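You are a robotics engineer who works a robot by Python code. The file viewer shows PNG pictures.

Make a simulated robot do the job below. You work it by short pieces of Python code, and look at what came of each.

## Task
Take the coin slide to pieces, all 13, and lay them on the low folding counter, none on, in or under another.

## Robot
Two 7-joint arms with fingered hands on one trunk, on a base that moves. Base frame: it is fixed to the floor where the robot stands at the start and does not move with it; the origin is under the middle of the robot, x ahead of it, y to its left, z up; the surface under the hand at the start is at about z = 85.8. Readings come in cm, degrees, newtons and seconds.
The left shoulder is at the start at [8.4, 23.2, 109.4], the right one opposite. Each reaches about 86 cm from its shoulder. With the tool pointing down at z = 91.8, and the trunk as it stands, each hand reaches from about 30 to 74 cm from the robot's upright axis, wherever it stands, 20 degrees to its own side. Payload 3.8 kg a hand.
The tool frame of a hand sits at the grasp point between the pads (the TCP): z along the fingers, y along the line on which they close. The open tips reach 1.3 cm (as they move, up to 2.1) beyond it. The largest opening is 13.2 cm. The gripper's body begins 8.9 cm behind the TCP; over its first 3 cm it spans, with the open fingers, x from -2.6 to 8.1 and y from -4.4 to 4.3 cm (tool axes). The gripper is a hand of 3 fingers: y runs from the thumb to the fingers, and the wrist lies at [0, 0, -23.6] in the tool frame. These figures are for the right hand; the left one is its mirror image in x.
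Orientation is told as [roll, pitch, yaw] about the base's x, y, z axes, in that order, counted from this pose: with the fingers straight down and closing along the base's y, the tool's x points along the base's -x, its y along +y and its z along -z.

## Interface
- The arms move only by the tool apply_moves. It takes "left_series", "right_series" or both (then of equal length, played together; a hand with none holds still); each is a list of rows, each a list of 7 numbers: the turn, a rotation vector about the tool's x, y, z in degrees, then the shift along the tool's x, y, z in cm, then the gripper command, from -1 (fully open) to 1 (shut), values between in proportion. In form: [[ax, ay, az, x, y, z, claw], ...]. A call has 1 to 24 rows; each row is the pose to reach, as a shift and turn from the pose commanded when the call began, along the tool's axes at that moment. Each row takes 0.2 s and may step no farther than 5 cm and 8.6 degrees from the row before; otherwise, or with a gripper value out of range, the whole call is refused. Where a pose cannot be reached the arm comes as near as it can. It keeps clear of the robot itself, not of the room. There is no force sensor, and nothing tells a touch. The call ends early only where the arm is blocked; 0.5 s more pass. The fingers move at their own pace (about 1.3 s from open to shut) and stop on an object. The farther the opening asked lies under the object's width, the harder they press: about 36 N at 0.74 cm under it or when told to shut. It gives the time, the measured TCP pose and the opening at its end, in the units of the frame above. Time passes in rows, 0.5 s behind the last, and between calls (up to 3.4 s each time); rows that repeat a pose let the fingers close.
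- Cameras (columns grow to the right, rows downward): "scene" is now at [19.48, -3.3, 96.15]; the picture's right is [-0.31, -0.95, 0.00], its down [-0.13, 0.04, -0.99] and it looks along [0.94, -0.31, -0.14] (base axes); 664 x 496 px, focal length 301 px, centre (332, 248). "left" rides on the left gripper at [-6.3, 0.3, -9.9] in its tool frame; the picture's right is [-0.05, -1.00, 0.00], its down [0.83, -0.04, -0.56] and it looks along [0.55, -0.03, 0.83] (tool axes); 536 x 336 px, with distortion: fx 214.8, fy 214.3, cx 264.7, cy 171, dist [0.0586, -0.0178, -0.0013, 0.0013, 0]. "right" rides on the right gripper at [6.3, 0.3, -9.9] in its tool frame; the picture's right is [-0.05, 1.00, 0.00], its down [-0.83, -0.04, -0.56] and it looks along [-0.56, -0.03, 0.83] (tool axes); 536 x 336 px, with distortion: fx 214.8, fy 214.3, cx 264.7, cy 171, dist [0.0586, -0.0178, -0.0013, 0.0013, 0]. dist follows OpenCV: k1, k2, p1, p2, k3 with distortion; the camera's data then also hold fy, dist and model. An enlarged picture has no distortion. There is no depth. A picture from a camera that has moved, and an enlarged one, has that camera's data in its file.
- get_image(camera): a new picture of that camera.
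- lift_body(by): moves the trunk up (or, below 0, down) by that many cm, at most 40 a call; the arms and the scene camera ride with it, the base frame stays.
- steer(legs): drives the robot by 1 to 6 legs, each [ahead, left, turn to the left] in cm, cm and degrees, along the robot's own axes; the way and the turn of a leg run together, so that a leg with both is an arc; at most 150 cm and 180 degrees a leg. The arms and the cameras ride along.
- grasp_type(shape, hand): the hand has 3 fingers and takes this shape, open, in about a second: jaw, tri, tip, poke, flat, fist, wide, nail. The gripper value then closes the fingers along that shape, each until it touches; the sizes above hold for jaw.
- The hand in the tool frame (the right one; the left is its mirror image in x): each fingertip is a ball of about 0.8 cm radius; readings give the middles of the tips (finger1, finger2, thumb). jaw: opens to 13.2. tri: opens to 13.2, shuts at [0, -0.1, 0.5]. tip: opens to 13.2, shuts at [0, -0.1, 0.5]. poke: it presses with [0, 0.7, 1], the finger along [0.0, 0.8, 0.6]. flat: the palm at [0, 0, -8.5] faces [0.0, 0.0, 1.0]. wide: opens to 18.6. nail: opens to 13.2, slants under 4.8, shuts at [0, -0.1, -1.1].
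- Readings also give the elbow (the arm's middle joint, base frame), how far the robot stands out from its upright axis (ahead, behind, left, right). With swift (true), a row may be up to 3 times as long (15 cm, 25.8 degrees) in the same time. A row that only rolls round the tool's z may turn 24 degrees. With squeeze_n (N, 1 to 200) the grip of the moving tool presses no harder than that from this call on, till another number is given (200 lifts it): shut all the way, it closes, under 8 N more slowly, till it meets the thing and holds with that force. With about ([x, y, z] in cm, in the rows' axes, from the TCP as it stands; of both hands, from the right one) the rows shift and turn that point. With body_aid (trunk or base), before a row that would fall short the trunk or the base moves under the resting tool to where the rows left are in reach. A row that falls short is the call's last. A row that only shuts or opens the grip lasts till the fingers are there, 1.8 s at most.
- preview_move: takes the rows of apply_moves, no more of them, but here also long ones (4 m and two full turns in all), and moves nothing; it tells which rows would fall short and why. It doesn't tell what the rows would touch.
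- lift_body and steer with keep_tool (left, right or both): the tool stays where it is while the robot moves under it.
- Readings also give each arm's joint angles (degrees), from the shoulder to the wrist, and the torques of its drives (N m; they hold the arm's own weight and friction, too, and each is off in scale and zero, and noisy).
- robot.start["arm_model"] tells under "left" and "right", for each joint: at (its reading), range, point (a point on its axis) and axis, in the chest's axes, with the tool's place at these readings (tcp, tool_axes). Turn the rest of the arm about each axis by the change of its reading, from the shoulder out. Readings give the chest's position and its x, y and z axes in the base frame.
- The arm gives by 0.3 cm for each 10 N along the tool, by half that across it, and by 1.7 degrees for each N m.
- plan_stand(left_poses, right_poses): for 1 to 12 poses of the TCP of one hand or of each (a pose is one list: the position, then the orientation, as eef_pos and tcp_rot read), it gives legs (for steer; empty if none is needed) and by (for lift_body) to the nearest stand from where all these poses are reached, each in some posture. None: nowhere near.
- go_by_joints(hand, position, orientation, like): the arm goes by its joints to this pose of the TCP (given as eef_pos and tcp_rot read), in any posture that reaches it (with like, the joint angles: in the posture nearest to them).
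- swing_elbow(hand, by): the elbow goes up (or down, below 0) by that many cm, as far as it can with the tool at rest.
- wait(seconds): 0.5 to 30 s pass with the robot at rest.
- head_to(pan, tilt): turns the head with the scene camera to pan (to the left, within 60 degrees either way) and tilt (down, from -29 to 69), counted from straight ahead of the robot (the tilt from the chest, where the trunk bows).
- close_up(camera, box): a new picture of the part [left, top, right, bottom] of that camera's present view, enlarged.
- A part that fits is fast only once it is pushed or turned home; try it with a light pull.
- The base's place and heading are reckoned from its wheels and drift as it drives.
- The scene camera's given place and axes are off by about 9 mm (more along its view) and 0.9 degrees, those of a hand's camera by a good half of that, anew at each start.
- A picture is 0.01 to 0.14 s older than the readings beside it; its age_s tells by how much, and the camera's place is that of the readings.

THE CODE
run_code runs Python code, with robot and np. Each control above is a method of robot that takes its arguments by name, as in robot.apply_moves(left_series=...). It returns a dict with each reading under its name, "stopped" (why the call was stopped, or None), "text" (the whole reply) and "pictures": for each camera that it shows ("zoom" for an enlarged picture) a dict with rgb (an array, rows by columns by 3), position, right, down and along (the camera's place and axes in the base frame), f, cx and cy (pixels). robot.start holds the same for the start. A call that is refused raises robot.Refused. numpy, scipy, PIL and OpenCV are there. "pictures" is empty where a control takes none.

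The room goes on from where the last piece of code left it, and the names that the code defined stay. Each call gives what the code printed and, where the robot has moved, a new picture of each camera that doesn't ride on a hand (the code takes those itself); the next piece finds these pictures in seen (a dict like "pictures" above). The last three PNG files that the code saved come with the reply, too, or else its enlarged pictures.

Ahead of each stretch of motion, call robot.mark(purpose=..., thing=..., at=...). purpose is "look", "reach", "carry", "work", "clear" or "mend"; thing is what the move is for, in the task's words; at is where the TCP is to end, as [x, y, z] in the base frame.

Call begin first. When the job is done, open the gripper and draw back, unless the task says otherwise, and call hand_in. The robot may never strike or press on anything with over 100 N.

Request:
begin()

```text
The code runs in /workdir/runs/start0.
time_s: 0.0
left_eef_pos: [48.93, 0.68, 105.62]
left_tcp_rot: [-0.1, -0.1, 0.0]
left_grip_width: 13.18
left_shape: jaw
left_fingertips: [[-1.25, 7.45, 0.52], [1.18, 7.4, 0.48], [0.08, -7.37, 0.33]]
left_joint angles: [151.6, 44.2, -98.3, 82.9, -52.6, 88.1, -24.8]
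left_joint torques: [21.3, 3.19, 4.04, -3.6, 0.03, -0.01, -0.02]
left_elbow: [34.48, 27.28, 128.46]
right_eef_pos: [35.11, -33.12, 112.01]
right_tcp_rot: [-0.1, -0.1, 0.1]
right_grip_width: 13.19
right_shape: jaw
right_fingertips: [[1.19, 7.4, 0.49], [-1.15, 7.4, 0.51], [-0.03, -7.49, 0.39]]
right_joint angles: [36.6, 128.6, 21.6, 107.5, -44.4, 103.3, 127.9]
right_joint torques: [6.66, 6.95, 6.03, -3.56, -0.09, 0.01, 0.12]
right_elbow: [11.31, -48.82, 126.74]
trunk travel left (down, up): [-37.5, 10.7]
robot x, y, heading: [0.14, -0.08, -0.2]
stands out: [57.8, 28.0, 33.9, 56.9]
chest position: [4.07, 0.02, 107.43]
chest axes: [[0.8929, 0.0, -0.4503], [0.0, 1.0, 0.0], [0.4503, 0.0, 0.8929]]
head pan, tilt: [-18.3, 8.1]
at 0 s; pictures: scene
```

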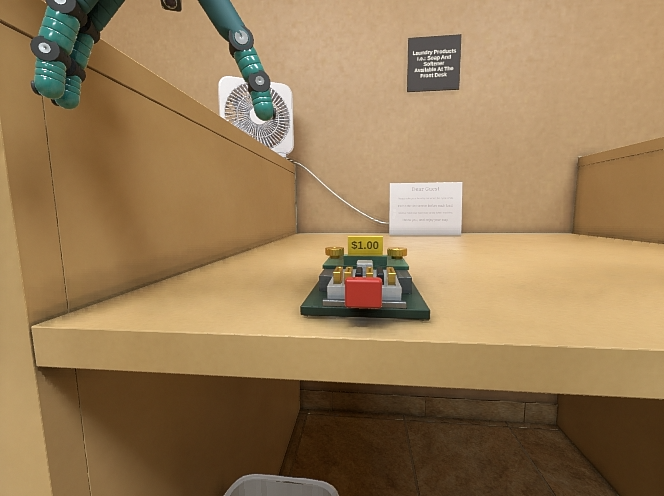

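```python
import numpy as np
from PIL import Image
print(robot.start.keys())
r=robot.close_up(camera="scene", box=[285,220,445,340])
print(r['text'])
Image.fromarray(r['pictures']['zoom']['rgb']).save('z.png')
for c in ['left','right']:
    r=robot.get_image(camera=c)
    p=r['pictures'][c]
    print({k:v for k,v in p.items() if k!='rgb'})
    Image.fromarray(p['rgb']).save(c+'.png')
print(robot.start['arm_model'])
print({k:v for k,v in robot.start['pictures']['scene'].items() if k!='rgb'})
```

```text
dict_keys(['stopped', 'text', 'time_s', 'left_eef_pos', 'left_tcp_rot', 'left_grip_width', 'left_shape', 'left_fingertips', 'left_joint angles', 'left_joint torques', 'left_elbow', 'right_eef_pos', 'right_tcp_rot', 'right_grip_width', 'right_shape', 'right_fingertips', 'right_joint angles', 'right_joint torques', 'right_elbow', 'trunk travel left (down, up)', 'robot x, y, heading', 'stands out', 'chest position', 'chest axes', 'head pan, tilt', 'pictures', 'arm_model'])
4.13 times; it has an f, cx and cy of its own
{'position': array([ 55.29,   1.18, 115.42]), 'right': array([ 0.0523, -0.9986,  0.0019]), 'down': array([-0.8308, -0.0425,  0.555 ]), 'along': array([-0.5542, -0.0306, -0.8319]), 'f': 214.8, 'cx': 264.7, 'cy': 171.0, 'fy': 214.3, 'dist': array([ 0.0586, -0.0178, -0.0013,  0.0013,  0.    ]), 'model': 'radial', 'age_s': 0.076}
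{'position': array([ 28.96, -32.76, 121.98]), 'right': array([0.051 , 0.9987, 0.001 ]), 'down': array([ 0.8306, -0.043 ,  0.5552]), 'along': array([ 0.5546, -0.0274, -0.8317]), 'f': 214.8, 'cx': 264.7, 'cy': 171.0, 'fy': 214.3, 'dist': array([ 0.0586, -0.0178, -0.0013,  0.0013,  0.    ]), 'model': 'radial', 'age_s': 0.073}
{'left': {'at': [151.63, 44.18, -98.26, 82.87, -52.62, 88.12, -24.85], 'range': [[-66.0, 170.0], [-23.0, 147.0], [-147.0, 147.0], [2.0, 144.0], [-164.0, 164.0], [-115.0, 115.0], [-172.0, 172.0]], 'point': [[2.0, 17.39, 0.0], [2.97, 23.16, 3.66], [7.06, 25.11, 12.21], [17.63, 26.89, 32.29], [22.45, 19.19, 36.39], [30.34, 0.84, 39.65], [32.82, 0.83, 34.74]], 'axis': [[0.0, -0.9553, -0.2955], [-0.8799, -0.1404, 0.4539], [-0.4234, -0.2018, -0.8832], [0.8398, 0.2782, -0.4662], [-0.3897, 0.9068, -0.1608], [0.8102, 0.4206, 0.4083], [-0.4504, 0.001, 0.8928]], 'slides': [False, False, False, False, False, False, False], 'tcp': [40.99, 0.81, 18.55], 'tool_axes': [[-0.8928, -0.0005, -0.4504], [0.0, 1.0, -0.0011], [0.4504, -0.001, -0.8928]]}, 'right': {'at': [36.61, 128.62, 21.64, 107.48, -44.41, 103.28, 127.9], 'range': [[-66.0, 170.0], [-23.0, 147.0], [-147.0, 147.0], [2.0, 144.0], [-164.0, 164.0], [-115.0, 115.0], [-172.0, 172.0]], 'point': [[2.0, -17.39, 0.0], [3.22, -24.17, 0.38], [1.11, -31.94, 5.76], [-2.21, -48.94, 20.52], [3.2, -45.18, 28.0], [14.97, -33.08, 39.16], [17.45, -33.08, 34.25]], 'axis': [[0.0, -0.9553, 0.2955], [-0.8027, -0.1762, -0.5697], [-0.2179, -0.8026, 0.5553], [-0.812, 0.4648, 0.353], [0.5819, 0.5979, 0.5514], [-0.5484, 0.789, -0.2768], [0.4509, 0.0002, -0.8926]], 'slides': [False, False, False, False, False, False, False], 'tcp': [25.63, -33.08, 18.06], 'tool_axes': [[-0.8926, -0.0001, -0.4509], [-0.0002, 1.0, 0.0002], [0.4509, 0.0002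, -0.8926]]}}
{'position': array([19.48, -3.3 , 96.15]), 'right': array([-0.3133, -0.9496,  0.    ]), 'down': array([-0.1339,  0.0442, -0.99  ]), 'along': array([ 0.9401, -0.3102, -0.141 ]), 'f': 300.9, 'cx': 332.0, 'cy': 248.0, 'age_s': 0.08}
at 0 s; pictures: z.png, left.png, right.png
```

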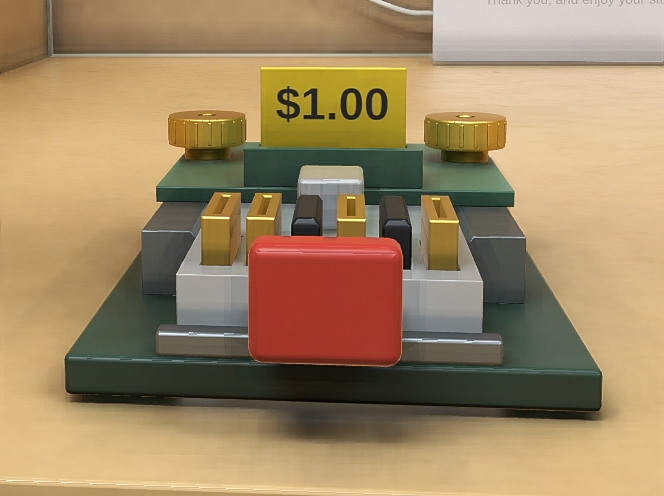

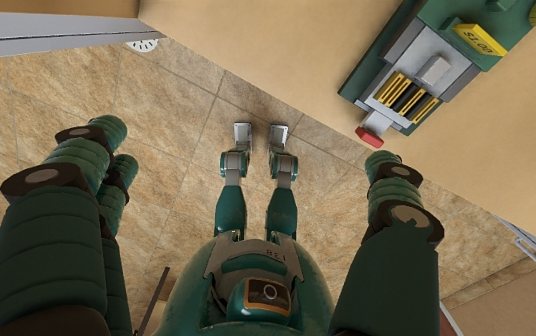

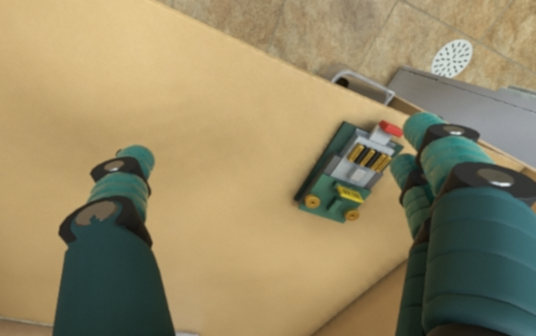

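```python
r=robot.close_up(camera="left", box=[330,0,536,160])
print(r['text']); zl=r['pictures']['zoom']
Image.fromarray(zl['rgb']).save('zl.png')
r=robot.close_up(camera="right", box=[280,110,420,230])
print(r['text']); zr=r['pictures']['zoom']
Image.fromarray(zr['rgb']).save('zr.png')
print({k:v for k,v in zl.items() if k!='rgb'}, zl['rgb'].shape)
print({k:v for k,v in zr.items() if k!='rgb'}, zr['rgb'].shape)
r=robot.close_up(camera="scene", box=[310,230,420,312])
zs=r['pictures']['zoom']
Image.fromarray(zs['rgb']).resize((1328,992),Image.LANCZOS).save('zs.png')
```

```text
2.14 times; it has an f, cx and cy of its own
2.77 times; it has an f, cx and cy of its own
{'position': array([ 55.29,   1.18, 115.42]), 'right': array([ 0.0523, -0.9986,  0.0019]), 'down': array([-0.8308, -0.0425,  0.555 ]), 'along': array([-0.5542, -0.0306, -0.8319]), 'f': 458.6, 'cx': -37.3, 'cy': 353.4, 'age_s': 0.076} (332, 536, 3)
{'position': array([ 28.96, -32.76, 121.98]), 'right': array([0.051 , 0.9987, 0.001 ]), 'down': array([ 0.8306, -0.043 ,  0.5552]), 'along': array([ 0.5546, -0.0274, -0.8317]), 'f': 595.1, 'cx': 37.5, 'cy': 168.4, 'age_s': 0.073} (332, 536, 3)
at 0 s; pictures: zl.png, zr.png, zs.png
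```

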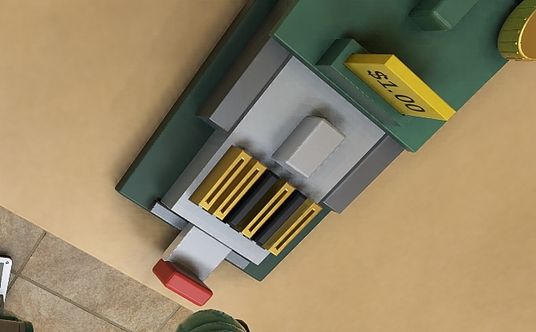

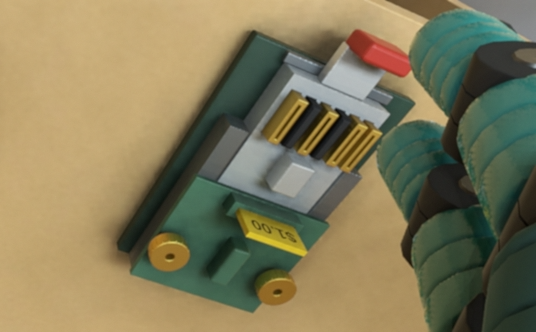

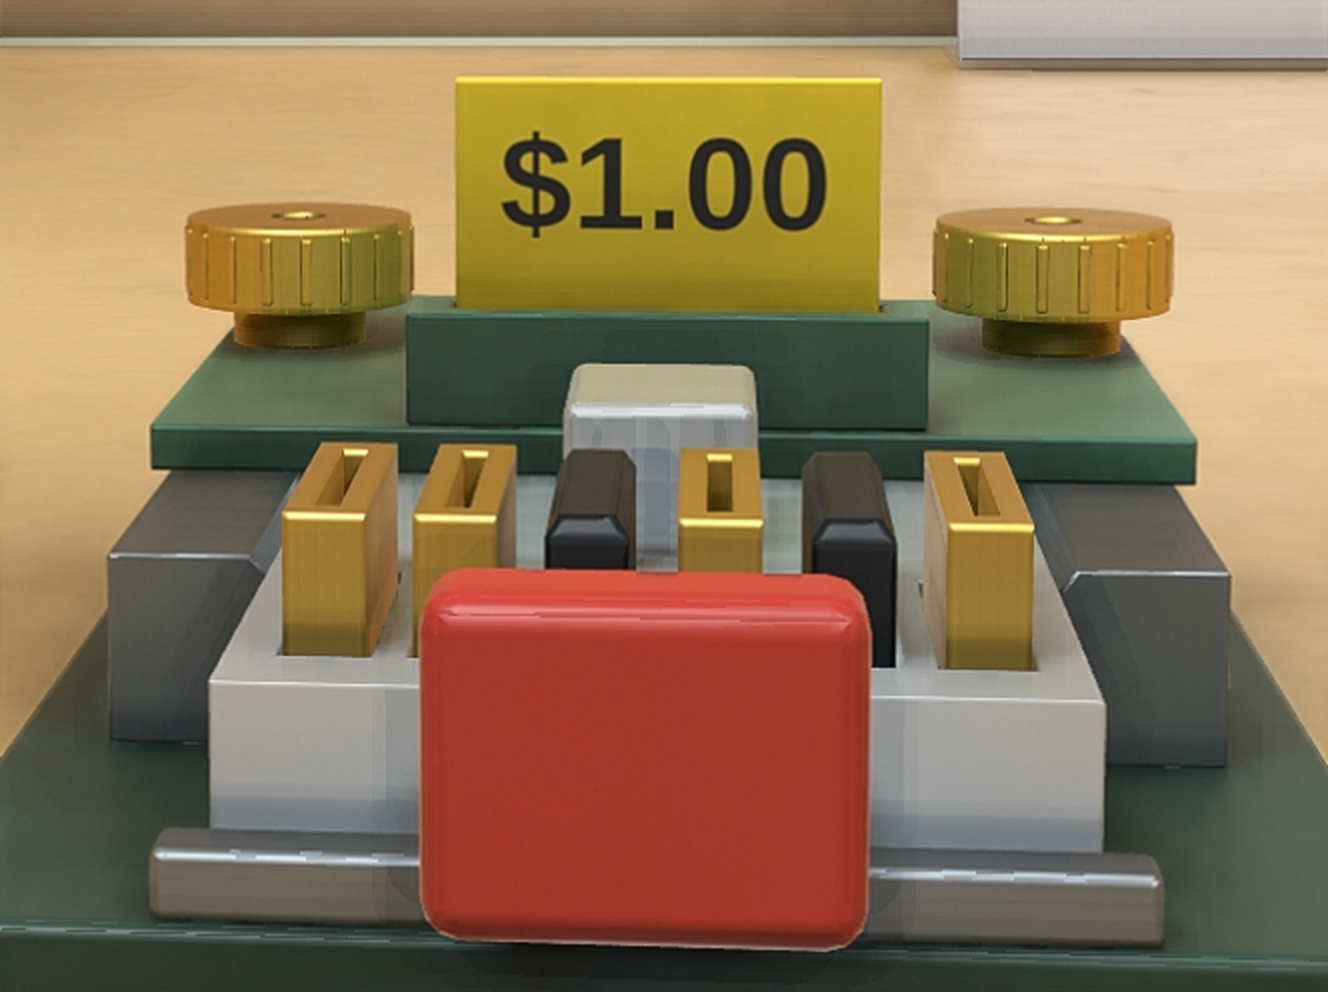

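```python
def up(p,name,s=2):
    im=Image.fromarray(p['rgb']); im.resize((int(im.width*s),int(im.height*s)),Image.LANCZOS).save(name)
r=robot.close_up(camera="left", box=[335,55,465,155]); zl2=r['pictures']['zoom']; print(r['text'])
up(zl2,'a.png')
r=robot.close_up(camera="left", box=[406,0,536,90]); zl3=r['pictures']['zoom']
up(zl3,'b.png')
r=robot.close_up(camera="right", box=[285,150,405,230]); zr2=r['pictures']['zoom']
up(zr2,'c.png')
for z in (zl2,zl3,zr2): print({k:v for k,v in z.items() if k!='rgb'}, z['rgb'].shape)
```

```text
3.37 times; it has an f, cx and cy of its own
{'position': array([ 55.29,   1.18, 115.42]), 'right': array([ 0.0523, -0.9986,  0.0019]), 'down': array([-0.8308, -0.0425,  0.555 ]), 'along': array([-0.5542, -0.0306, -0.8319]), 'f': 724.1, 'cx': -172.7, 'cy': 383.2, 'age_s': 0.076} (332, 536, 3)
{'position': array([ 55.29,   1.18, 115.42]), 'right': array([ 0.0523, -0.9986,  0.0019]), 'down': array([-0.8308, -0.0425,  0.555 ]), 'along': array([-0.5542, -0.0306, -0.8319]), 'f': 817.6, 'cx': -479.6, 'cy': 624.0, 'age_s': 0.076} (332, 536, 3)
{'position': array([ 28.96, -32.76, 121.98]), 'right': array([0.051 , 0.9987, 0.001 ]), 'down': array([ 0.8306, -0.043 ,  0.5552]), 'along': array([ 0.5546, -0.0274, -0.8317]), 'f': 892.1, 'cx': -58.8, 'cy': 87.2, 'age_s': 0.073} (332, 536, 3)
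at 0 s; pictures: a.png, b.png, c.png
```

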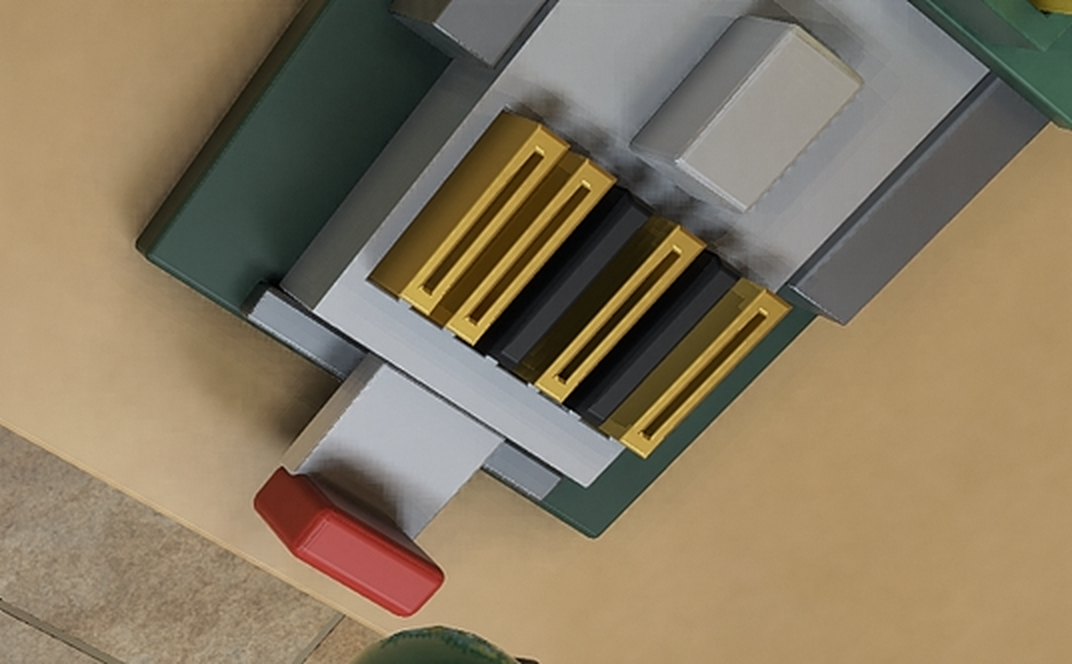

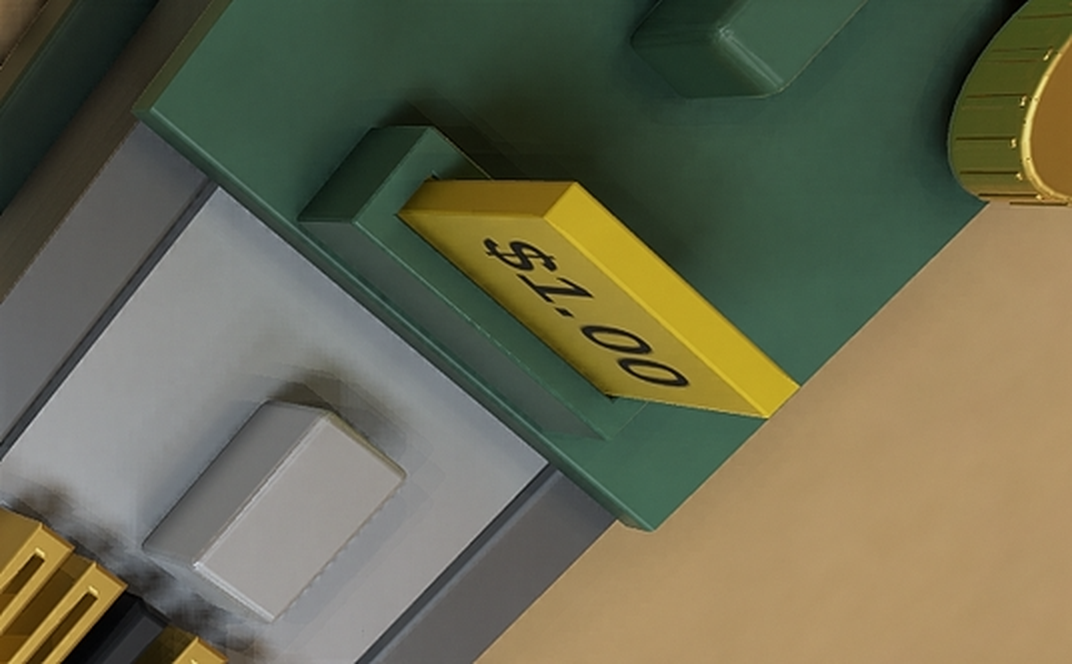

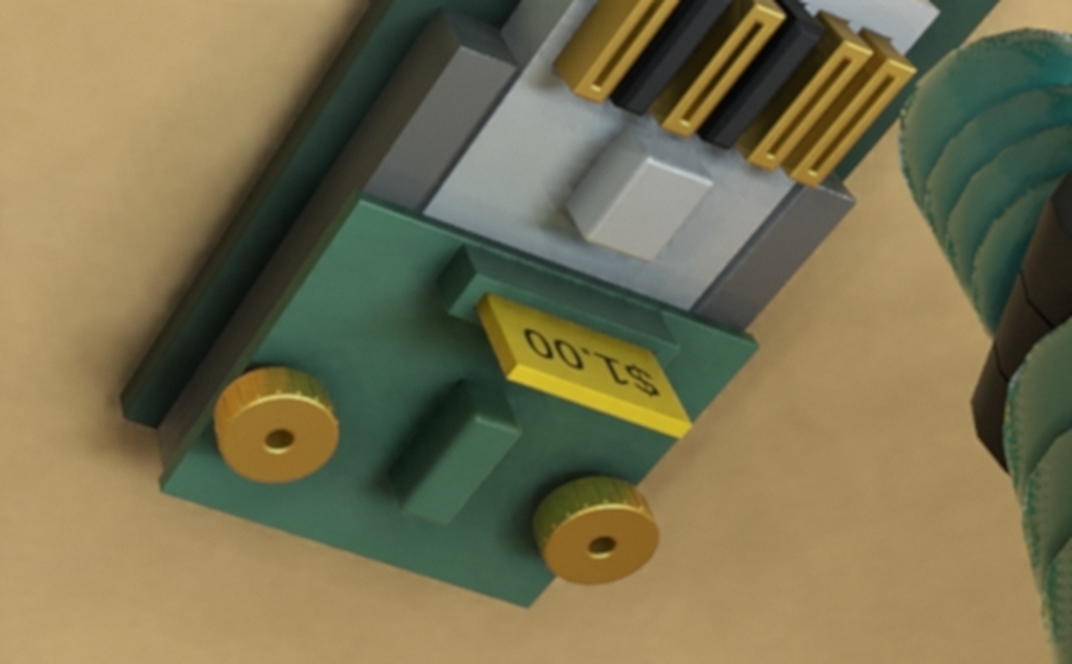

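```python
from scipy.optimize import least_squares
from scipy.spatial.transform import Rotation as Rot
import cv2
np.set_printoptions(precision=2,suppress=True,linewidth=150)
def camR(p): return np.stack([p['right'],p['down'],p['along']],1)
def ray(p,u,v,s=1):
    u=(u+0.5)/s-0.5; v=(v+0.5)/s-0.5
    if 'dist' in p and p.get('dist') is not None:
        K=np.array([[p['f'],0,p['cx']],[0,p['fy'],p['cy']],[0,0,1.]])
        x,y=cv2.undistortPoints(np.array([[[u,v]]],float),K,np.array(p['dist']))[0,0]
    else: x=(u-p['cx'])/p['f']; y=(v-p['cy'])/p['f']
    return np.array([x,y,1.])
def onz(p,u,v,z,s=1):
    d=camR(p)@ray(p,u,v,s); o=np.array(p['position']); return o+d*(z-o[2])/d[2]
def tri(obs):
    A=np.zeros((3,3));b=np.zeros(3)
    for p,u,v,s in obs:
        d=camR(p)@ray(p,u,v,s); d/=np.linalg.norm(d); M=np.eye(3)-np.outer(d,d); A+=M;b+=M@p['position']
    X=np.linalg.solve(A,b)
    res=[]
    for p,u,v,s in obs:
        d=camR(p)@ray(p,u,v,s); d/=np.linalg.norm(d); res.append(np.linalg.norm(np.cross(X-p['position'],d)))
    return X,np.array(res)
obs={
'tagFL':[('L',zl3,544,217),('R',zr2,691,424),('S',zs,457,80)],
'tagFR':[('L',zl3,768,417),('R',zr2,514,367),('S',zs,882,81)],
'tagRL':[('L',zl3,575,182),('R',zr2,679,437)],
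'tagRR':[('L',zl3,800,386),('R',zr2,508,379)],
'nutL':[('R',zr2,602,546),('S',zs,299,215)],
'nutR':[('R',zr2,279,439),('S',zs,1052,220)],
'covFL':[('L',zl3,149,108),('R',zr2,757,342),('S',zs,152,428)],
'covFR':[('L',zl3,655,530),('R',zr2,361,198),('S',zs,1196,442)],
'i1FL':[('L',zl2,402,295),('R',zr2,916,70),('S',zs,283,512)],
'i1FR':[('L',zl2,426,313),('S',zs,366,513)],
'i1RL':[('L',zl2,541,123),('R',zr2,817,184),('S',zs,322,443)],
'i1RR':[('L',zl2,569,146),('S',zs,398,444)],
'i6FL':[('L',zl2,620,438),('S',zs,947,521)],
'i6FR':[('L',zl2,645,456),('S',zs,1033,522)],
'i6RL':[('L',zl2,763,291),('R',zr2,600,100),('S',zs,924,451)],
'i6RR':[('L',zl2,790,309),('R',zr2,575,92),('S',zs,1003,452)],
'slFL':[('L',zl2,313,311),('S',zs,210,681)],
'slFR':[('L',zl2,587,487),('S',zs,1105,703)],
'railFL':[('L',zl2,434,19),('R',zr2,855,200),('S',zs,109,556)],
'railFR':[('L',zl2,845,324),('R',zr2,463,45),('S',zs,1230,574)],
}
P0={}
for k,o in obs.items():
    X,res=tri([(p,u,v,2) for c,p,u,v in o]); P0[k]=X; print(k,X,res)
```

```text
tagFL [ 55.63 -16.88  92.45] [0.1  0.52 0.55]
tagFR [ 53.72 -20.93  92.47] [0.12 0.53 0.53]
tagRL [ 56.06 -16.71  92.82] [0.09 0.09]
tagRR [ 54.17 -20.68  92.85] [0.11 0.11]
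nutL [ 61.46 -17.14  90.3 ] [0.58 0.58]
nutR [ 57.47 -25.26  90.36] [0.54 0.54]
covFL [ 56.59 -13.77  88.7 ] [0.08 0.52 0.56]
covFR [ 51.81 -23.58  88.82] [0.08 0.54 0.58]
i1FL [ 48.67 -12.55  89.54] [0.12 0.53 0.58]
i1FR [ 48.25 -13.47  89.12] [0.25 0.25]
i1RL [ 51.54 -13.91  89.49] [0.11 0.53 0.58]
i1RR [ 51.17 -14.89  89.08] [0.2 0.2]
i6FL [ 46.11 -17.92  89.19] [0.24 0.24]
i6FR [ 45.78 -18.54  89.2 ] [0.24 0.24]
i6RL [ 49.06 -18.94  89.52] [0.13 0.5  0.54]
i6RR [ 48.78 -19.55  89.55] [0.13 0.54 0.59]
slFL [ 47.87 -11.96  87.89] [0.23 0.23]
slFR [ 44.63 -18.58  87.95] [0.24 0.24]
railFL [ 52.89 -12.2   88.24] [0.1  0.53 0.58]
railFR [ 48.23 -21.64  88.35] [0.13 0.53 0.59]
at 0 s; pictures: none, as the robot has not moved
```

```python
# model in slide frame: a along (away from the robot), b to the left, z up
names=['x0','y0','yaw','tag_a','tag_t','tag_w','tag_z','nut_a','nut_b','nut_z','cov_a0','cov_a1','cov_w','cov_z',
 'ins_l','ins_t','ins_p','ins_z','sl_a0','sl_w','sl_z','rail_a0','rail_w','rail_z','base_a0','base_a1','base_w','base_z',
 'kn_a0','kn_a1','kn_w','kn_z','ch_a0','ch_a1','ch_w','ch_z']
init=dict(x0=48.7,y0=-16.2,yaw=-25.5,tag_a=6.7,tag_t=.5,tag_w=4.5,tag_z=92.7,nut_a=12,nut_b=4.5,nut_z=90.7,cov_a0=6,cov_a1=14,cov_w=11,cov_z=89,
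 ins_l=3.2,ins_t=.7,ins_p=1.1,ins_z=89.7,sl_a0=-2.5,sl_w=7.3,sl_z=88.3,rail_a0=2,rail_w=10.5,rail_z=88.4,base_a0=-3.3,base_a1=15,base_w=12,base_z=86.6,
 kn_a0=2.5,kn_a1=4.9,kn_w=1.6,kn_z=89.8,ch_a0=9,ch_a1=12,ch_w=1.2,ch_z=90.5)
def local(m):
    L={}
    for n,sa,sb in [('FL',-1,1),('FR',-1,-1),('RL',1,1),('RR',1,-1)]:
        L['tag'+n]=[m['tag_a']+sa*m['tag_t']/2,sb*m['tag_w']/2,m['tag_z']]
        L['cov'+n]=[m['cov_a0'] if sa<0 else m['cov_a1'],sb*m['cov_w']/2,m['cov_z']]
        L['base'+n]=[m['base_a0'] if sa<0 else m['base_a1'],sb*m['base_w']/2,m['base_z']]
        L['kn'+n]=[m['kn_a0'] if sa<0 else m['kn_a1'],sb*m['kn_w']/2,m['kn_z']]
        L['ch'+n]=[m['ch_a0'] if sa<0 else m['ch_a1'],sb*m['ch_w']/2,m['ch_z']]
        for i in range(1,7):
            L['i%d'%i+n]=[sa*m['ins_l']/2,(3.5-i)*m['ins_p']+sb*m['ins_t']/2,m['ins_z']]
        if sa<0:
            L['sl'+n]=[m['sl_a0'],sb*m['sl_w']/2,m['sl_z']]
            L['rail'+n]=[m['rail_a0'],sb*m['rail_w']/2,m['rail_z']]
    L['nutL']=[m['nut_a'],m['nut_b'],m['nut_z']];L['nutR']=[m['nut_a'],-m['nut_b'],m['nut_z']]
    return L
def W(l,m=None):
    m=m or M
    t=np.radians(m['yaw']);c,s=np.cos(t),np.sin(t)
    return np.array([m['x0']+c*l[0]-s*l[1],m['y0']+s*l[0]+c*l[1],l[2]])
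def Lc(w,m=None):
    m=m or M
    t=np.radians(m['yaw']);c,s=np.cos(t),np.sin(t);dx=w[0]-m['x0'];dy=w[1]-m['y0']
    return np.array([c*dx+s*dy,-s*dx+c*dy,w[2]])
obs['covRR']=[('R',zr2,163,489,)];obs['covRL']=[('R',zr2,528,606)]
z0=robot.close_up(camera="scene", box=[285,220,445,340])['pictures']['zoom']
obs['baseFL']=[('L',zl2,146,251),('S',z0,66*2+.5,357*2+.5)]
obs['baseFR']=[('L',zl2,597,535),('S',z0,602*2+.5,375*2+.5),('R',zr,253*2+.5,31*2+.5)]
obs['baseRR']=[('R',zr2,133,421)]
obs['knFL']=[('L',zl2,675,163),('R',zr2,712,181)]
obs['knFR']=[('L',zl2,747,210),('R',zr2,648,155)]
obs['knRL']=[('L',zl2,795,24),('R',zr2,652,261)]
obs['knRR']=[('L',zl2,864,83),('R',zr2,587,239)]
obs['chFL']=[('L',zl3,776,93),('R',zr2,521,430)]
obs['chFL']=[('L',zl3,718,32),('R',zr2,521,430)]
obs['chFR']=[('L',zl3,778,92),('R',zr2,474,412)]
obs['chRL']=[('R',zr2,444,524)];obs['chRR']=[('R',zr2,401,510)]
def corr(p,c):
    R=camR(p); return np.array(p['position'])+R@c[:3], R@Rot.from_rotvec(np.radians(c[3:])).as_matrix()
def fit(obs,m0):
    def res(x):
        m=dict(zip(names,x));C=dict(zip('LRS',x[len(names):].reshape(3,6)));L=local(m);out=[]
        for k,o in obs.items():
            X=W(L[k],m)
            for c,p,u,v in o:
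                pos,R=corr(p,C[c]);q=R.T@(X-pos);d=ray(p,u,v,2)
                out+=list((q[:2]/q[2]-d[:2])*q[2]/0.04)
        for c in 'LR': out+=list(C[c][:3]/0.3)+list(C[c][3:]/0.3)
        out+=list(C['S'][:3]/np.array([.5,.5,.8]))+list(C['S'][3:]/0.55)
        out+=list((x[:len(names)]-np.array([m0[n] for n in names]))/20)
        return np.array(out)
    s=least_squares(res,np.r_[[m0[n] for n in names],np.zeros(18)],loss='soft_l1',f_scale=2)
    cov=np.linalg.inv(s.jac.T@s.jac)
    return dict(zip(names,s.x)),dict(zip('LRS',s.x[len(names):].reshape(3,6))),s,np.sqrt(np.diag(cov))
M,C,s,sd=fit(obs,init)
for n,e in zip(names,sd):print(n,round(M[n],2),'+-',round(e,2))
print(C, np.sqrt(np.mean(s.fun**2)))
i=0
for k,o in obs.items():
    for c,*_ in o:
        if np.linalg.norm(s.fun[i:i+2])>2: print(k,c,s.fun[i:i+2]*.04)
        i+=2
```

```text
x0 48.69 +- 0.25
y0 -15.88 +- 0.23
yaw -25.34 +- 0.24
tag_a 6.75 +- 0.07
tag_t 0.39 +- 0.03
tag_w 4.41 +- 0.05
tag_z 92.6 +- 0.31
nut_a 11.89 +- 0.12
nut_b 4.48 +- 0.05
nut_z 90.46 +- 0.33
cov_a0 6.04 +- 0.06
cov_a1 15.58 +- 0.16
cov_w 10.81 +- 0.1
cov_z 88.92 +- 0.34
ins_l 3.14 +- 0.04
ins_t 0.69 +- 0.02
ins_p 1.11 +- 0.01
ins_z 89.7 +- 0.33
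sl_a0 -2.59 +- 0.04
sl_w 7.22 +- 0.08
sl_z 88.48 +- 0.34
rail_a0 2.02 +- 0.03
rail_w 10.42 +- 0.1
rail_z 88.48 +- 0.34
base_a0 -3.37 +- 0.04
base_a1 15.59 +- 0.18
base_w 12.43 +- 0.12
base_z 86.57 +- 0.35
kn_a0 2.26 +- 0.03
kn_a1 4.54 +- 0.05
kn_w 1.68 +- 0.04
kn_z 89.91 +- 0.33
ch_a0 9.53 +- 0.09
ch_a1 12.81 +- 0.13
ch_w 1.25 +- 0.04
ch_z 90.37 +- 0.33
{'L': array([ 0.21,  0.19, -0.11, -0.35, -0.21, -0.67]), 'R': array([ 0.03, -0.16,  0.17,  0.19, -0.15,  0.01]), 'S': array([-0.66, -0.09,  0.36,  0.57,  0.08,  0.53])} 0.8609732084278057
tagFR R [ 0.07 -0.07]
baseFR R [0.15 0.19]
baseRR R [-0.27 -0.06]
at 0 s; pictures: 011_zoom.png
```

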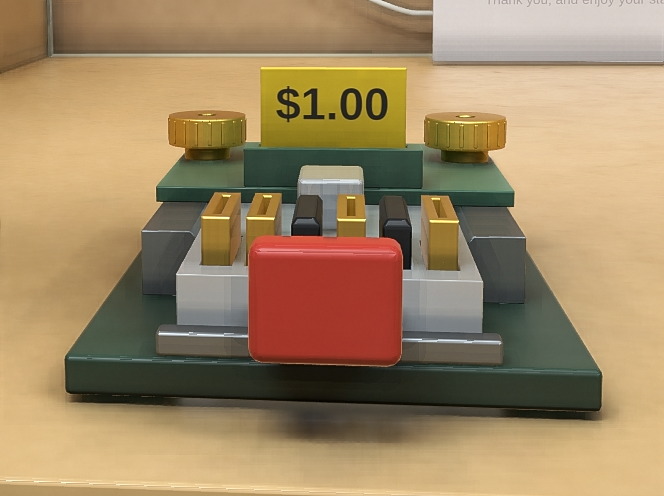

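```python
def fix(p,c):
    pos,R=corr(p,c); q=dict(p); q['position']=pos;q['right'],q['down'],q['along']=R.T; return q
S0=fix(robot.start['pictures']['scene'],C['S'])
Lp=fix(robot.get_image(camera='left')['pictures']['left'],C['L'])
Rp=fix(robot.get_image(camera='right')['pictures']['right'],C['R'])
zc=85.8
for n,p,u,v in [('S frontL',S0,32,326),('S frontR',S0,663,351),('S backL',S0,298,233),('S backR',S0,575,234),('S right wall',S0,663,241),('sign L',S0,390,236),('sign R',S0,462,237),
  ('L edge',Lp,138,17),('L edge',Lp,490,212),('R edge',Rp,158,0),('R edge',Rp,390,108),('R wall',Rp,408,257),('R wall',Rp,310,334)]:
    X=onz(p,u,v,zc);print(n,X,Lc(X))
zsF=fix(zs,C['S']);z0F=fix(z0,C['S'])
def ona(p,u,v,a,s=1):
    d=camR(p)@ray(p,u,v,s);o=Lc(p['position']);dl=Lc(p['position']+d)-o;return o+dl*(a-o[0])/dl[0]
print('nut',ona(zsF,185,262,11.89,2),ona(zsF,414,262,11.89,2),ona(zsF,300,238,10.5,2),ona(zsF,300,316,10.5,2),ona(zsF,300,347,11.1,2),ona(zsF,235,335,11.89,2))
print('holder',ona(zsF,407,316,6.1,2),ona(zsF,407,425,6.1,2),ona(zsF,928,430,6.1,2))
print('cover',ona(zsF,152,468,6.04,2))
print('base',ona(z0F,66,357,-3.37),ona(z0F,66,393,-3.37),ona(z0F,70,402,-3.2),ona(z0F,600,410,-3.37),ona(z0F,598,418,-3.2))
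print('rail bottom',ona(zsF,110,740,2.02,2))
zl2F=fix(zl2,C['L'])
X,r_=tri([(zl2F,296,553,2),(zsF,425,612,2)]);print('red FL',Lc(X),r_)
X,r_=tri([(zl2F,408,614,2),(zsF,865,620,2)]);print('red FR',Lc(X),r_)
print('red bottom',ona(zsF,640,945,Lc(X)[0],2))
print('red rear',Lc(onz(zl2F,442,574,X[2],2)))
print('stem',Lc(onz(zl2F,386,364,88.0,2)),Lc(onz(zl2F,504,437,88.0,2)))
```

```text
S frontL [53.57 14.93 85.8 ] [-8.78 29.93 85.8 ]
S frontR [ 31.97 -31.73  85.8 ] [ -8.33 -21.48  85.8 ]
S backL [146.43 -29.45  85.8 ] [94.14 29.56 85.8 ]
S backR [  97.85 -124.38   85.8 ] [ 90.87 -77.02  85.8 ]
S right wall [  72.53 -122.23   85.8 ] [ 67.07 -85.92  85.8 ]
sign L [118.46 -58.06  85.8 ] [81.11 -8.26 85.8 ]
sign R [105.06 -78.86  85.8 ] [ 77.9 -32.8  85.8]
L edge [54.69 15.22 85.8 ] [-7.89 30.67 85.8 ]
L edge [ 28.67 -41.32  85.8 ] [ -7.2  -31.56  85.8 ]
R edge [ 25.68 -46.34  85.8 ] [ -7.75 -37.38  85.8 ]
R edge [ 41.34 -12.76  85.8 ] [-7.98 -0.33 85.8 ]
R wall [81.91  2.18 85.8 ] [22.29 30.54 85.8 ]
R wall [128.87 -20.66  85.8 ] [74.52 30.   85.8 ]
nut [11.89  5.89 89.86] [11.89  3.09 89.89] [10.5   4.32 90.36] [10.5   4.33 89.44] [11.1   4.4  88.96] [11.89  5.29 88.97]
holder [ 6.1   2.7  90.15] [ 6.1   2.7  88.99] [ 6.1  -2.71 89.01]
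cover [ 6.04  5.42 88.5 ]
base [-3.37  6.19 86.59] [-3.37  6.21 85.7 ] [-3.2   6.16 85.41] [-3.37 -6.21 85.73] [-3.2  -6.2  85.48]
rail bottom [ 2.02  5.24 86.65]
red FL [-6.19  1.5  90.02] [0.06 0.06]
red FR [-6.13 -1.53 89.96] [0.03 0.03]
red bottom [-6.13  0.02 87.55]
red rear [-5.16 -1.42 89.96]
stem [-2.71  1.39 88.  ] [-2.67 -1.72 88.  ]
at 0 s; pictures: none, as the robot has not moved
```

```python
robot.mark(purpose="reach", thing="price plate", at=[float(v) for v in W([M['tag_a'],0,91.7])])
r=robot.grasp_type(shape="tip",hand="right")
print(r['text'])
last=r
p=robot.get_image(camera='right')['pictures']['right'];up(p,'a.png')
```

```text
time_s: 0.9
left_eef_pos: [48.93, 0.68, 105.63]
left_tcp_rot: [-0.1, -0.1, 0.0]
left_grip_width: 13.18
left_shape: jaw
left_fingertips: [[-1.25, 7.45, 0.52], [1.18, 7.4, 0.48], [0.08, -7.37, 0.33]]
left_joint angles: [151.6, 44.2, -98.3, 82.9, -52.6, 88.1, -24.8]
left_joint torques: [20.86, 3.24, 3.88, -3.48, 0.05, -0.02, 0.03]
left_elbow: [34.48, 27.28, 128.46]
right_eef_pos: [35.1, -33.12, 112.01]
right_tcp_rot: [-0.1, -0.1, 0.1]
right_grip_width: 13.19
right_shape: tip
right_fingertips: [[1.19, 7.4, 0.49], [-1.15, 7.4, 0.51], [-0.03, -7.49, 0.39]]
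right_joint angles: [36.6, 128.6, 21.6, 107.5, -44.4, 103.3, 127.9]
right_joint torques: [6.24, 7.33, 6.25, -3.49, -0.16, -0.03, 0.12]
right_elbow: [11.31, -48.82, 126.74]
trunk travel left (down, up): [-37.5, 10.7]
robot x, y, heading: [0.14, -0.08, -0.2]
stands out: [57.8, 28.0, 33.9, 56.9]
chest position: [4.07, 0.02, 107.43]
chest axes: [[0.8929, 0.0, -0.4503], [0.0, 1.0, 0.0], [0.4503, 0.0, 0.8929]]
head pan, tilt: [-18.3, 8.1]
at 1 s; pictures: scene, a.png
```

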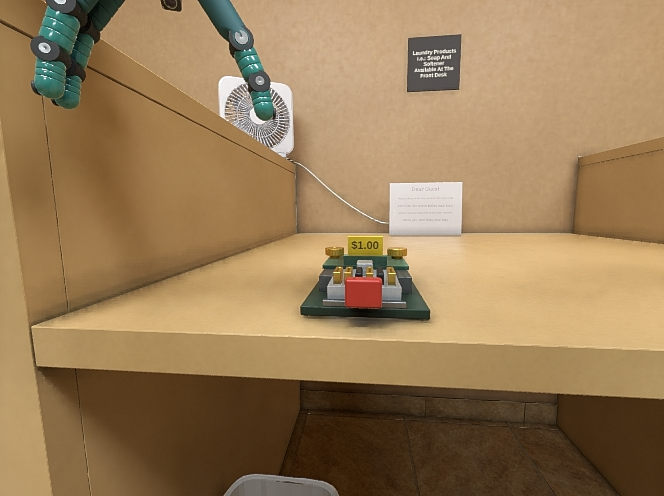

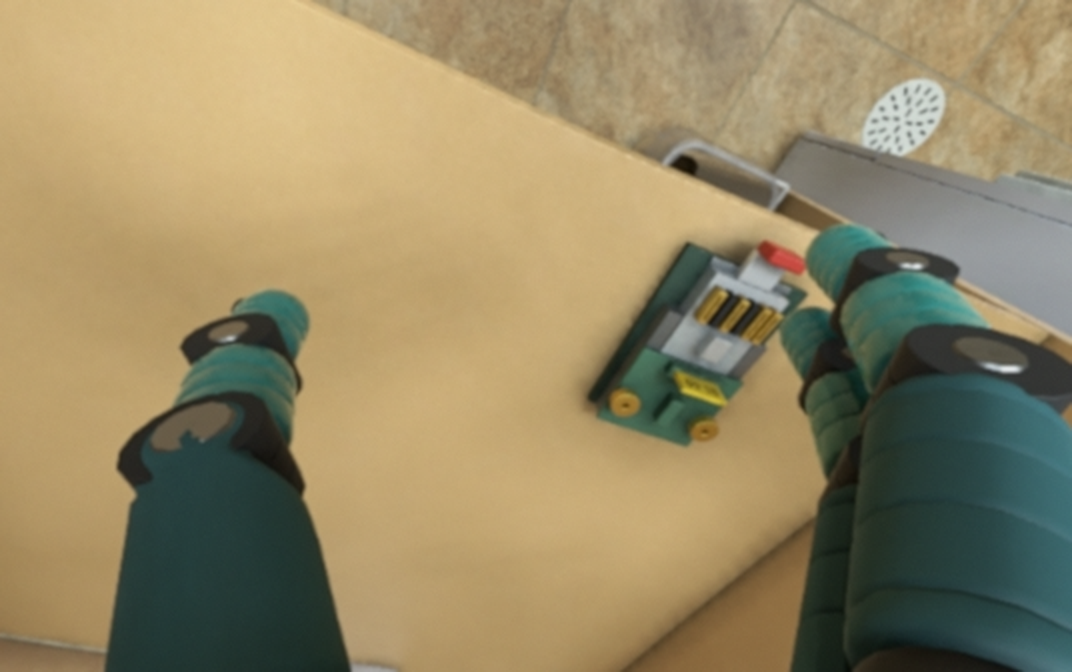

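```python
def onb(p,u,v,b,s=1):
    d=camR(p)@ray(p,u,v,s);o=Lc(p['position']);dl=Lc(p['position']+d)-o;return o+dl*(b-o[1])/dl[1]
for u,v in [(297,163),(200,110),(110,45),(0,22),(40,400)]: print(onb(S0,u,v,30))
from scipy.spatial.transform import Slerp
R0=np.diag([-1.,1,-1])
def Rt(rpy): return Rot.from_euler('xyz',rpy,degrees=True).as_matrix()@R0
def rpy(R): return Rot.from_matrix(R@R0).as_euler('xyz',degrees=True)
def G(w): return float(np.clip(1-2*w/13.2,-1,1))
def meas(h,r=None):
    r=r or last
    return np.array(r[h+'_eef_pos'],float),Rt(r[h+'_tcp_rot'])
cmd={h:[*meas(h),-1.0] for h in ('left','right')}
def ori(yaw,tilt=0,roll=0):
    # yaw in the slide frame; tilt about the tool's closing line (+: wrist leans along +a for yaw 0)
    return (Rot.from_euler('z',M['yaw']+yaw,degrees=True)*Rot.from_euler('y',tilt,degrees=True)*Rot.from_euler('x',roll,degrees=True)).as_matrix()@R0
def ang(Ra,Rb): return np.degrees(Rot.from_matrix(Ra.T@Rb).magnitude())
def path(h,wps,v=3.5,w=7.5,n=None,blend=2.5,start=None,ease=True):
    """smooth path through waypoints (pos,R,grip); corners rounded; returns list of poses"""
    P=[start or cmd[h]]+[list(x) for x in wps]
    for i in range(1,len(P)):
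        if P[i][1] is None:P[i][1]=P[i-1][1]
        if P[i][2] is None:P[i][2]=P[i-1][2]
    T=np.r_[0,np.cumsum([max(np.linalg.norm(np.array(P[i+1][0])-P[i][0])/v,ang(P[i][1],P[i+1][1])/w,1e-3) for i in range(len(P)-1)])]
    sl=Slerp(T,Rot.from_matrix([p[1] for p in P]));pos=np.array([p[0] for p in P]);g=[p[2] for p in P]
    def at(t): return np.array([np.interp(t,T,pos[:,k]) for k in range(3)])
    def sm(t):
        x=at(t)
        for i in range(1,len(P)-1):
            d=min(blend/v,(T[i]-T[i-1])/2,(T[i+1]-T[i])/2)
            if abs(t-T[i])<d:
                u=(t-T[i]+d)/(2*d);x=(1-u)**2*at(T[i]-d)+2*u*(1-u)*pos[i]+u*u*at(T[i]+d)
        return x
    if n is None: n=int(np.ceil(T[-1]+(2 if ease else 0)-1e-6))
    n=max(n,1)
    if ease:
        sp=np.minimum(1,np.minimum((np.arange(n)+1)/2.0,(n-np.arange(n))/3.0)); sp=np.maximum(sp,0.05)
    else: sp=np.ones(n)
    ts=np.clip(np.cumsum(sp)/sp.sum()*T[-1],0,T[-1])
    return [[sm(t),sl(t).as_matrix(),float(np.interp(t,T,g))] for t in ts]
def rows(h,poses):
    p0,R0_,_=cmd[h]
    return [[*map(float,np.degrees(Rot.from_matrix(R0_.T@R).as_rotvec())),*map(float,R0_.T@(p-p0)),float(g)] for p,R,g in poses]
def show(h='right'):
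    p,R=meas(h)
    print(h,'t',last['time_s'],'tcp(slide)',Lc(p),'rot',last[h+'_tcp_rot'],'err',p-cmd[h][0],round(ang(R,cmd[h][1]),2),'w',last[h+'_grip_width'],'tips',last[h+'_fingertips'],'q',last[h+'_joint angles'],'chest',last['chest position'])
def run(right=None,left=None,**kw):
    global last
    ser={k:v for k,v in (('right',right),('left',left)) if v}
    N=max(len(v) for v in ser.values())
    for k in ser: ser[k]=ser[k]+[ser[k][-1]]*(N-len(ser[k]))
    for i in range(0,N,24):
        a={k+'_series':rows(k,v[i:i+24]) for k,v in ser.items()}
        last=robot.apply_moves(**a,**kw)
        for k,v in ser.items(): cmd[k]=list(v[i:i+24][-1])
        if last['stopped']:
            print('STOPPED',last['stopped']);print(last['text'])
            for k in ser: cmd[k][0],cmd[k][1]=meas(k)
            break
    for k in ser: show(k)
    return not last['stopped']
def prev(h,poses):
    rr=rows(h,poses)
    if len(rr)>24: rr=[rr[int(i)] for i in np.linspace(0,len(rr)-1,24)]
    print(robot.preview_move(**{h+'_series':rr})['text'])
pr=path('right',[(W([3,-8,103]),ori(0,-10),G(8)),(W([M['tag_a']-2.5,0,97.2]),ori(0,-25),G(6.2))])
prev('right',pr)
for yaw in (50,70,90):
    pl=path('left',[(W([-2,19,106]),ori(yaw),-1)])
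    prev('left',pl)
```

```text
[ 97.19  30.   115.34]
[ 22.43  30.   114.  ]
[  3.4   30.   115.49]
[ -7.84  30.   111.72]
[-8.95 30.   78.63]
right hand would fall short: row 8, 9, 10 (row 8: joint 2, 7 at its end (1 is at the shoulder); short by 1.8 cm and 3.0 degrees; another posture of the arm reaches the last pose; with body_aid the robot looks for a place from which the rows are in reach)
right fingertips at the last pose, as now bent (base frame): [[54.9, -10.6, 96.3], [56.9, -11.5, 97.3], [49.5, -24.5, 96.8]]
every row is in reach
left fingertips at the last pose, as now bent (base frame): [[53.1, 9.5, 105.4], [51.0, 8.5, 105.4], [58.3, -4.5, 105.5]]
every row is in reach
left fingertips at the last pose, as now bent (base frame): [[50.8, 8.4, 105.4], [49.1, 6.7, 105.4], [60.4, -3.0, 105.5]]
every row is in reach
left fingertips at the last pose, as now bent (base frame): [[49.0, 6.5, 105.4], [47.9, 4.4, 105.4], [61.9, -0.9, 105.5]]
at 1 s; pictures: scene
```

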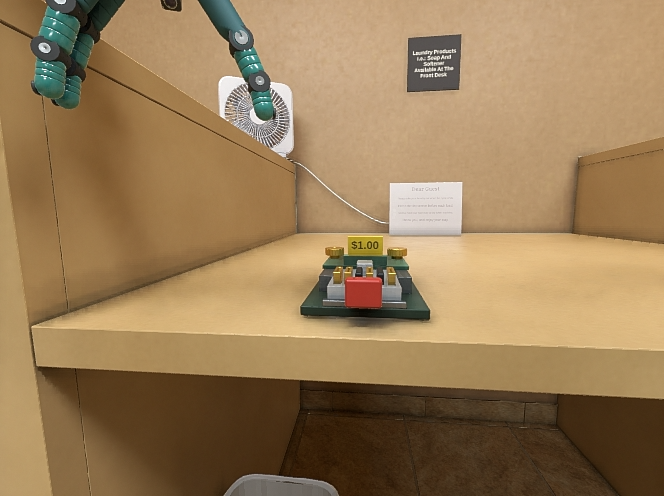

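```python
def zoom(cam,box,name,s=2):
    p=robot.close_up(camera=cam,box=[int(round(b)) for b in box])['pictures']['zoom']; up(p,name,s); return p
zoom('scene',[0,20,130,117],'a.png')
zoom('scene',[200,20,330,125],'b.png')
zoom('left',[330,135,450,215],'c.png')
```

```text
at 1 s; pictures: a.png, b.png, c.png
```

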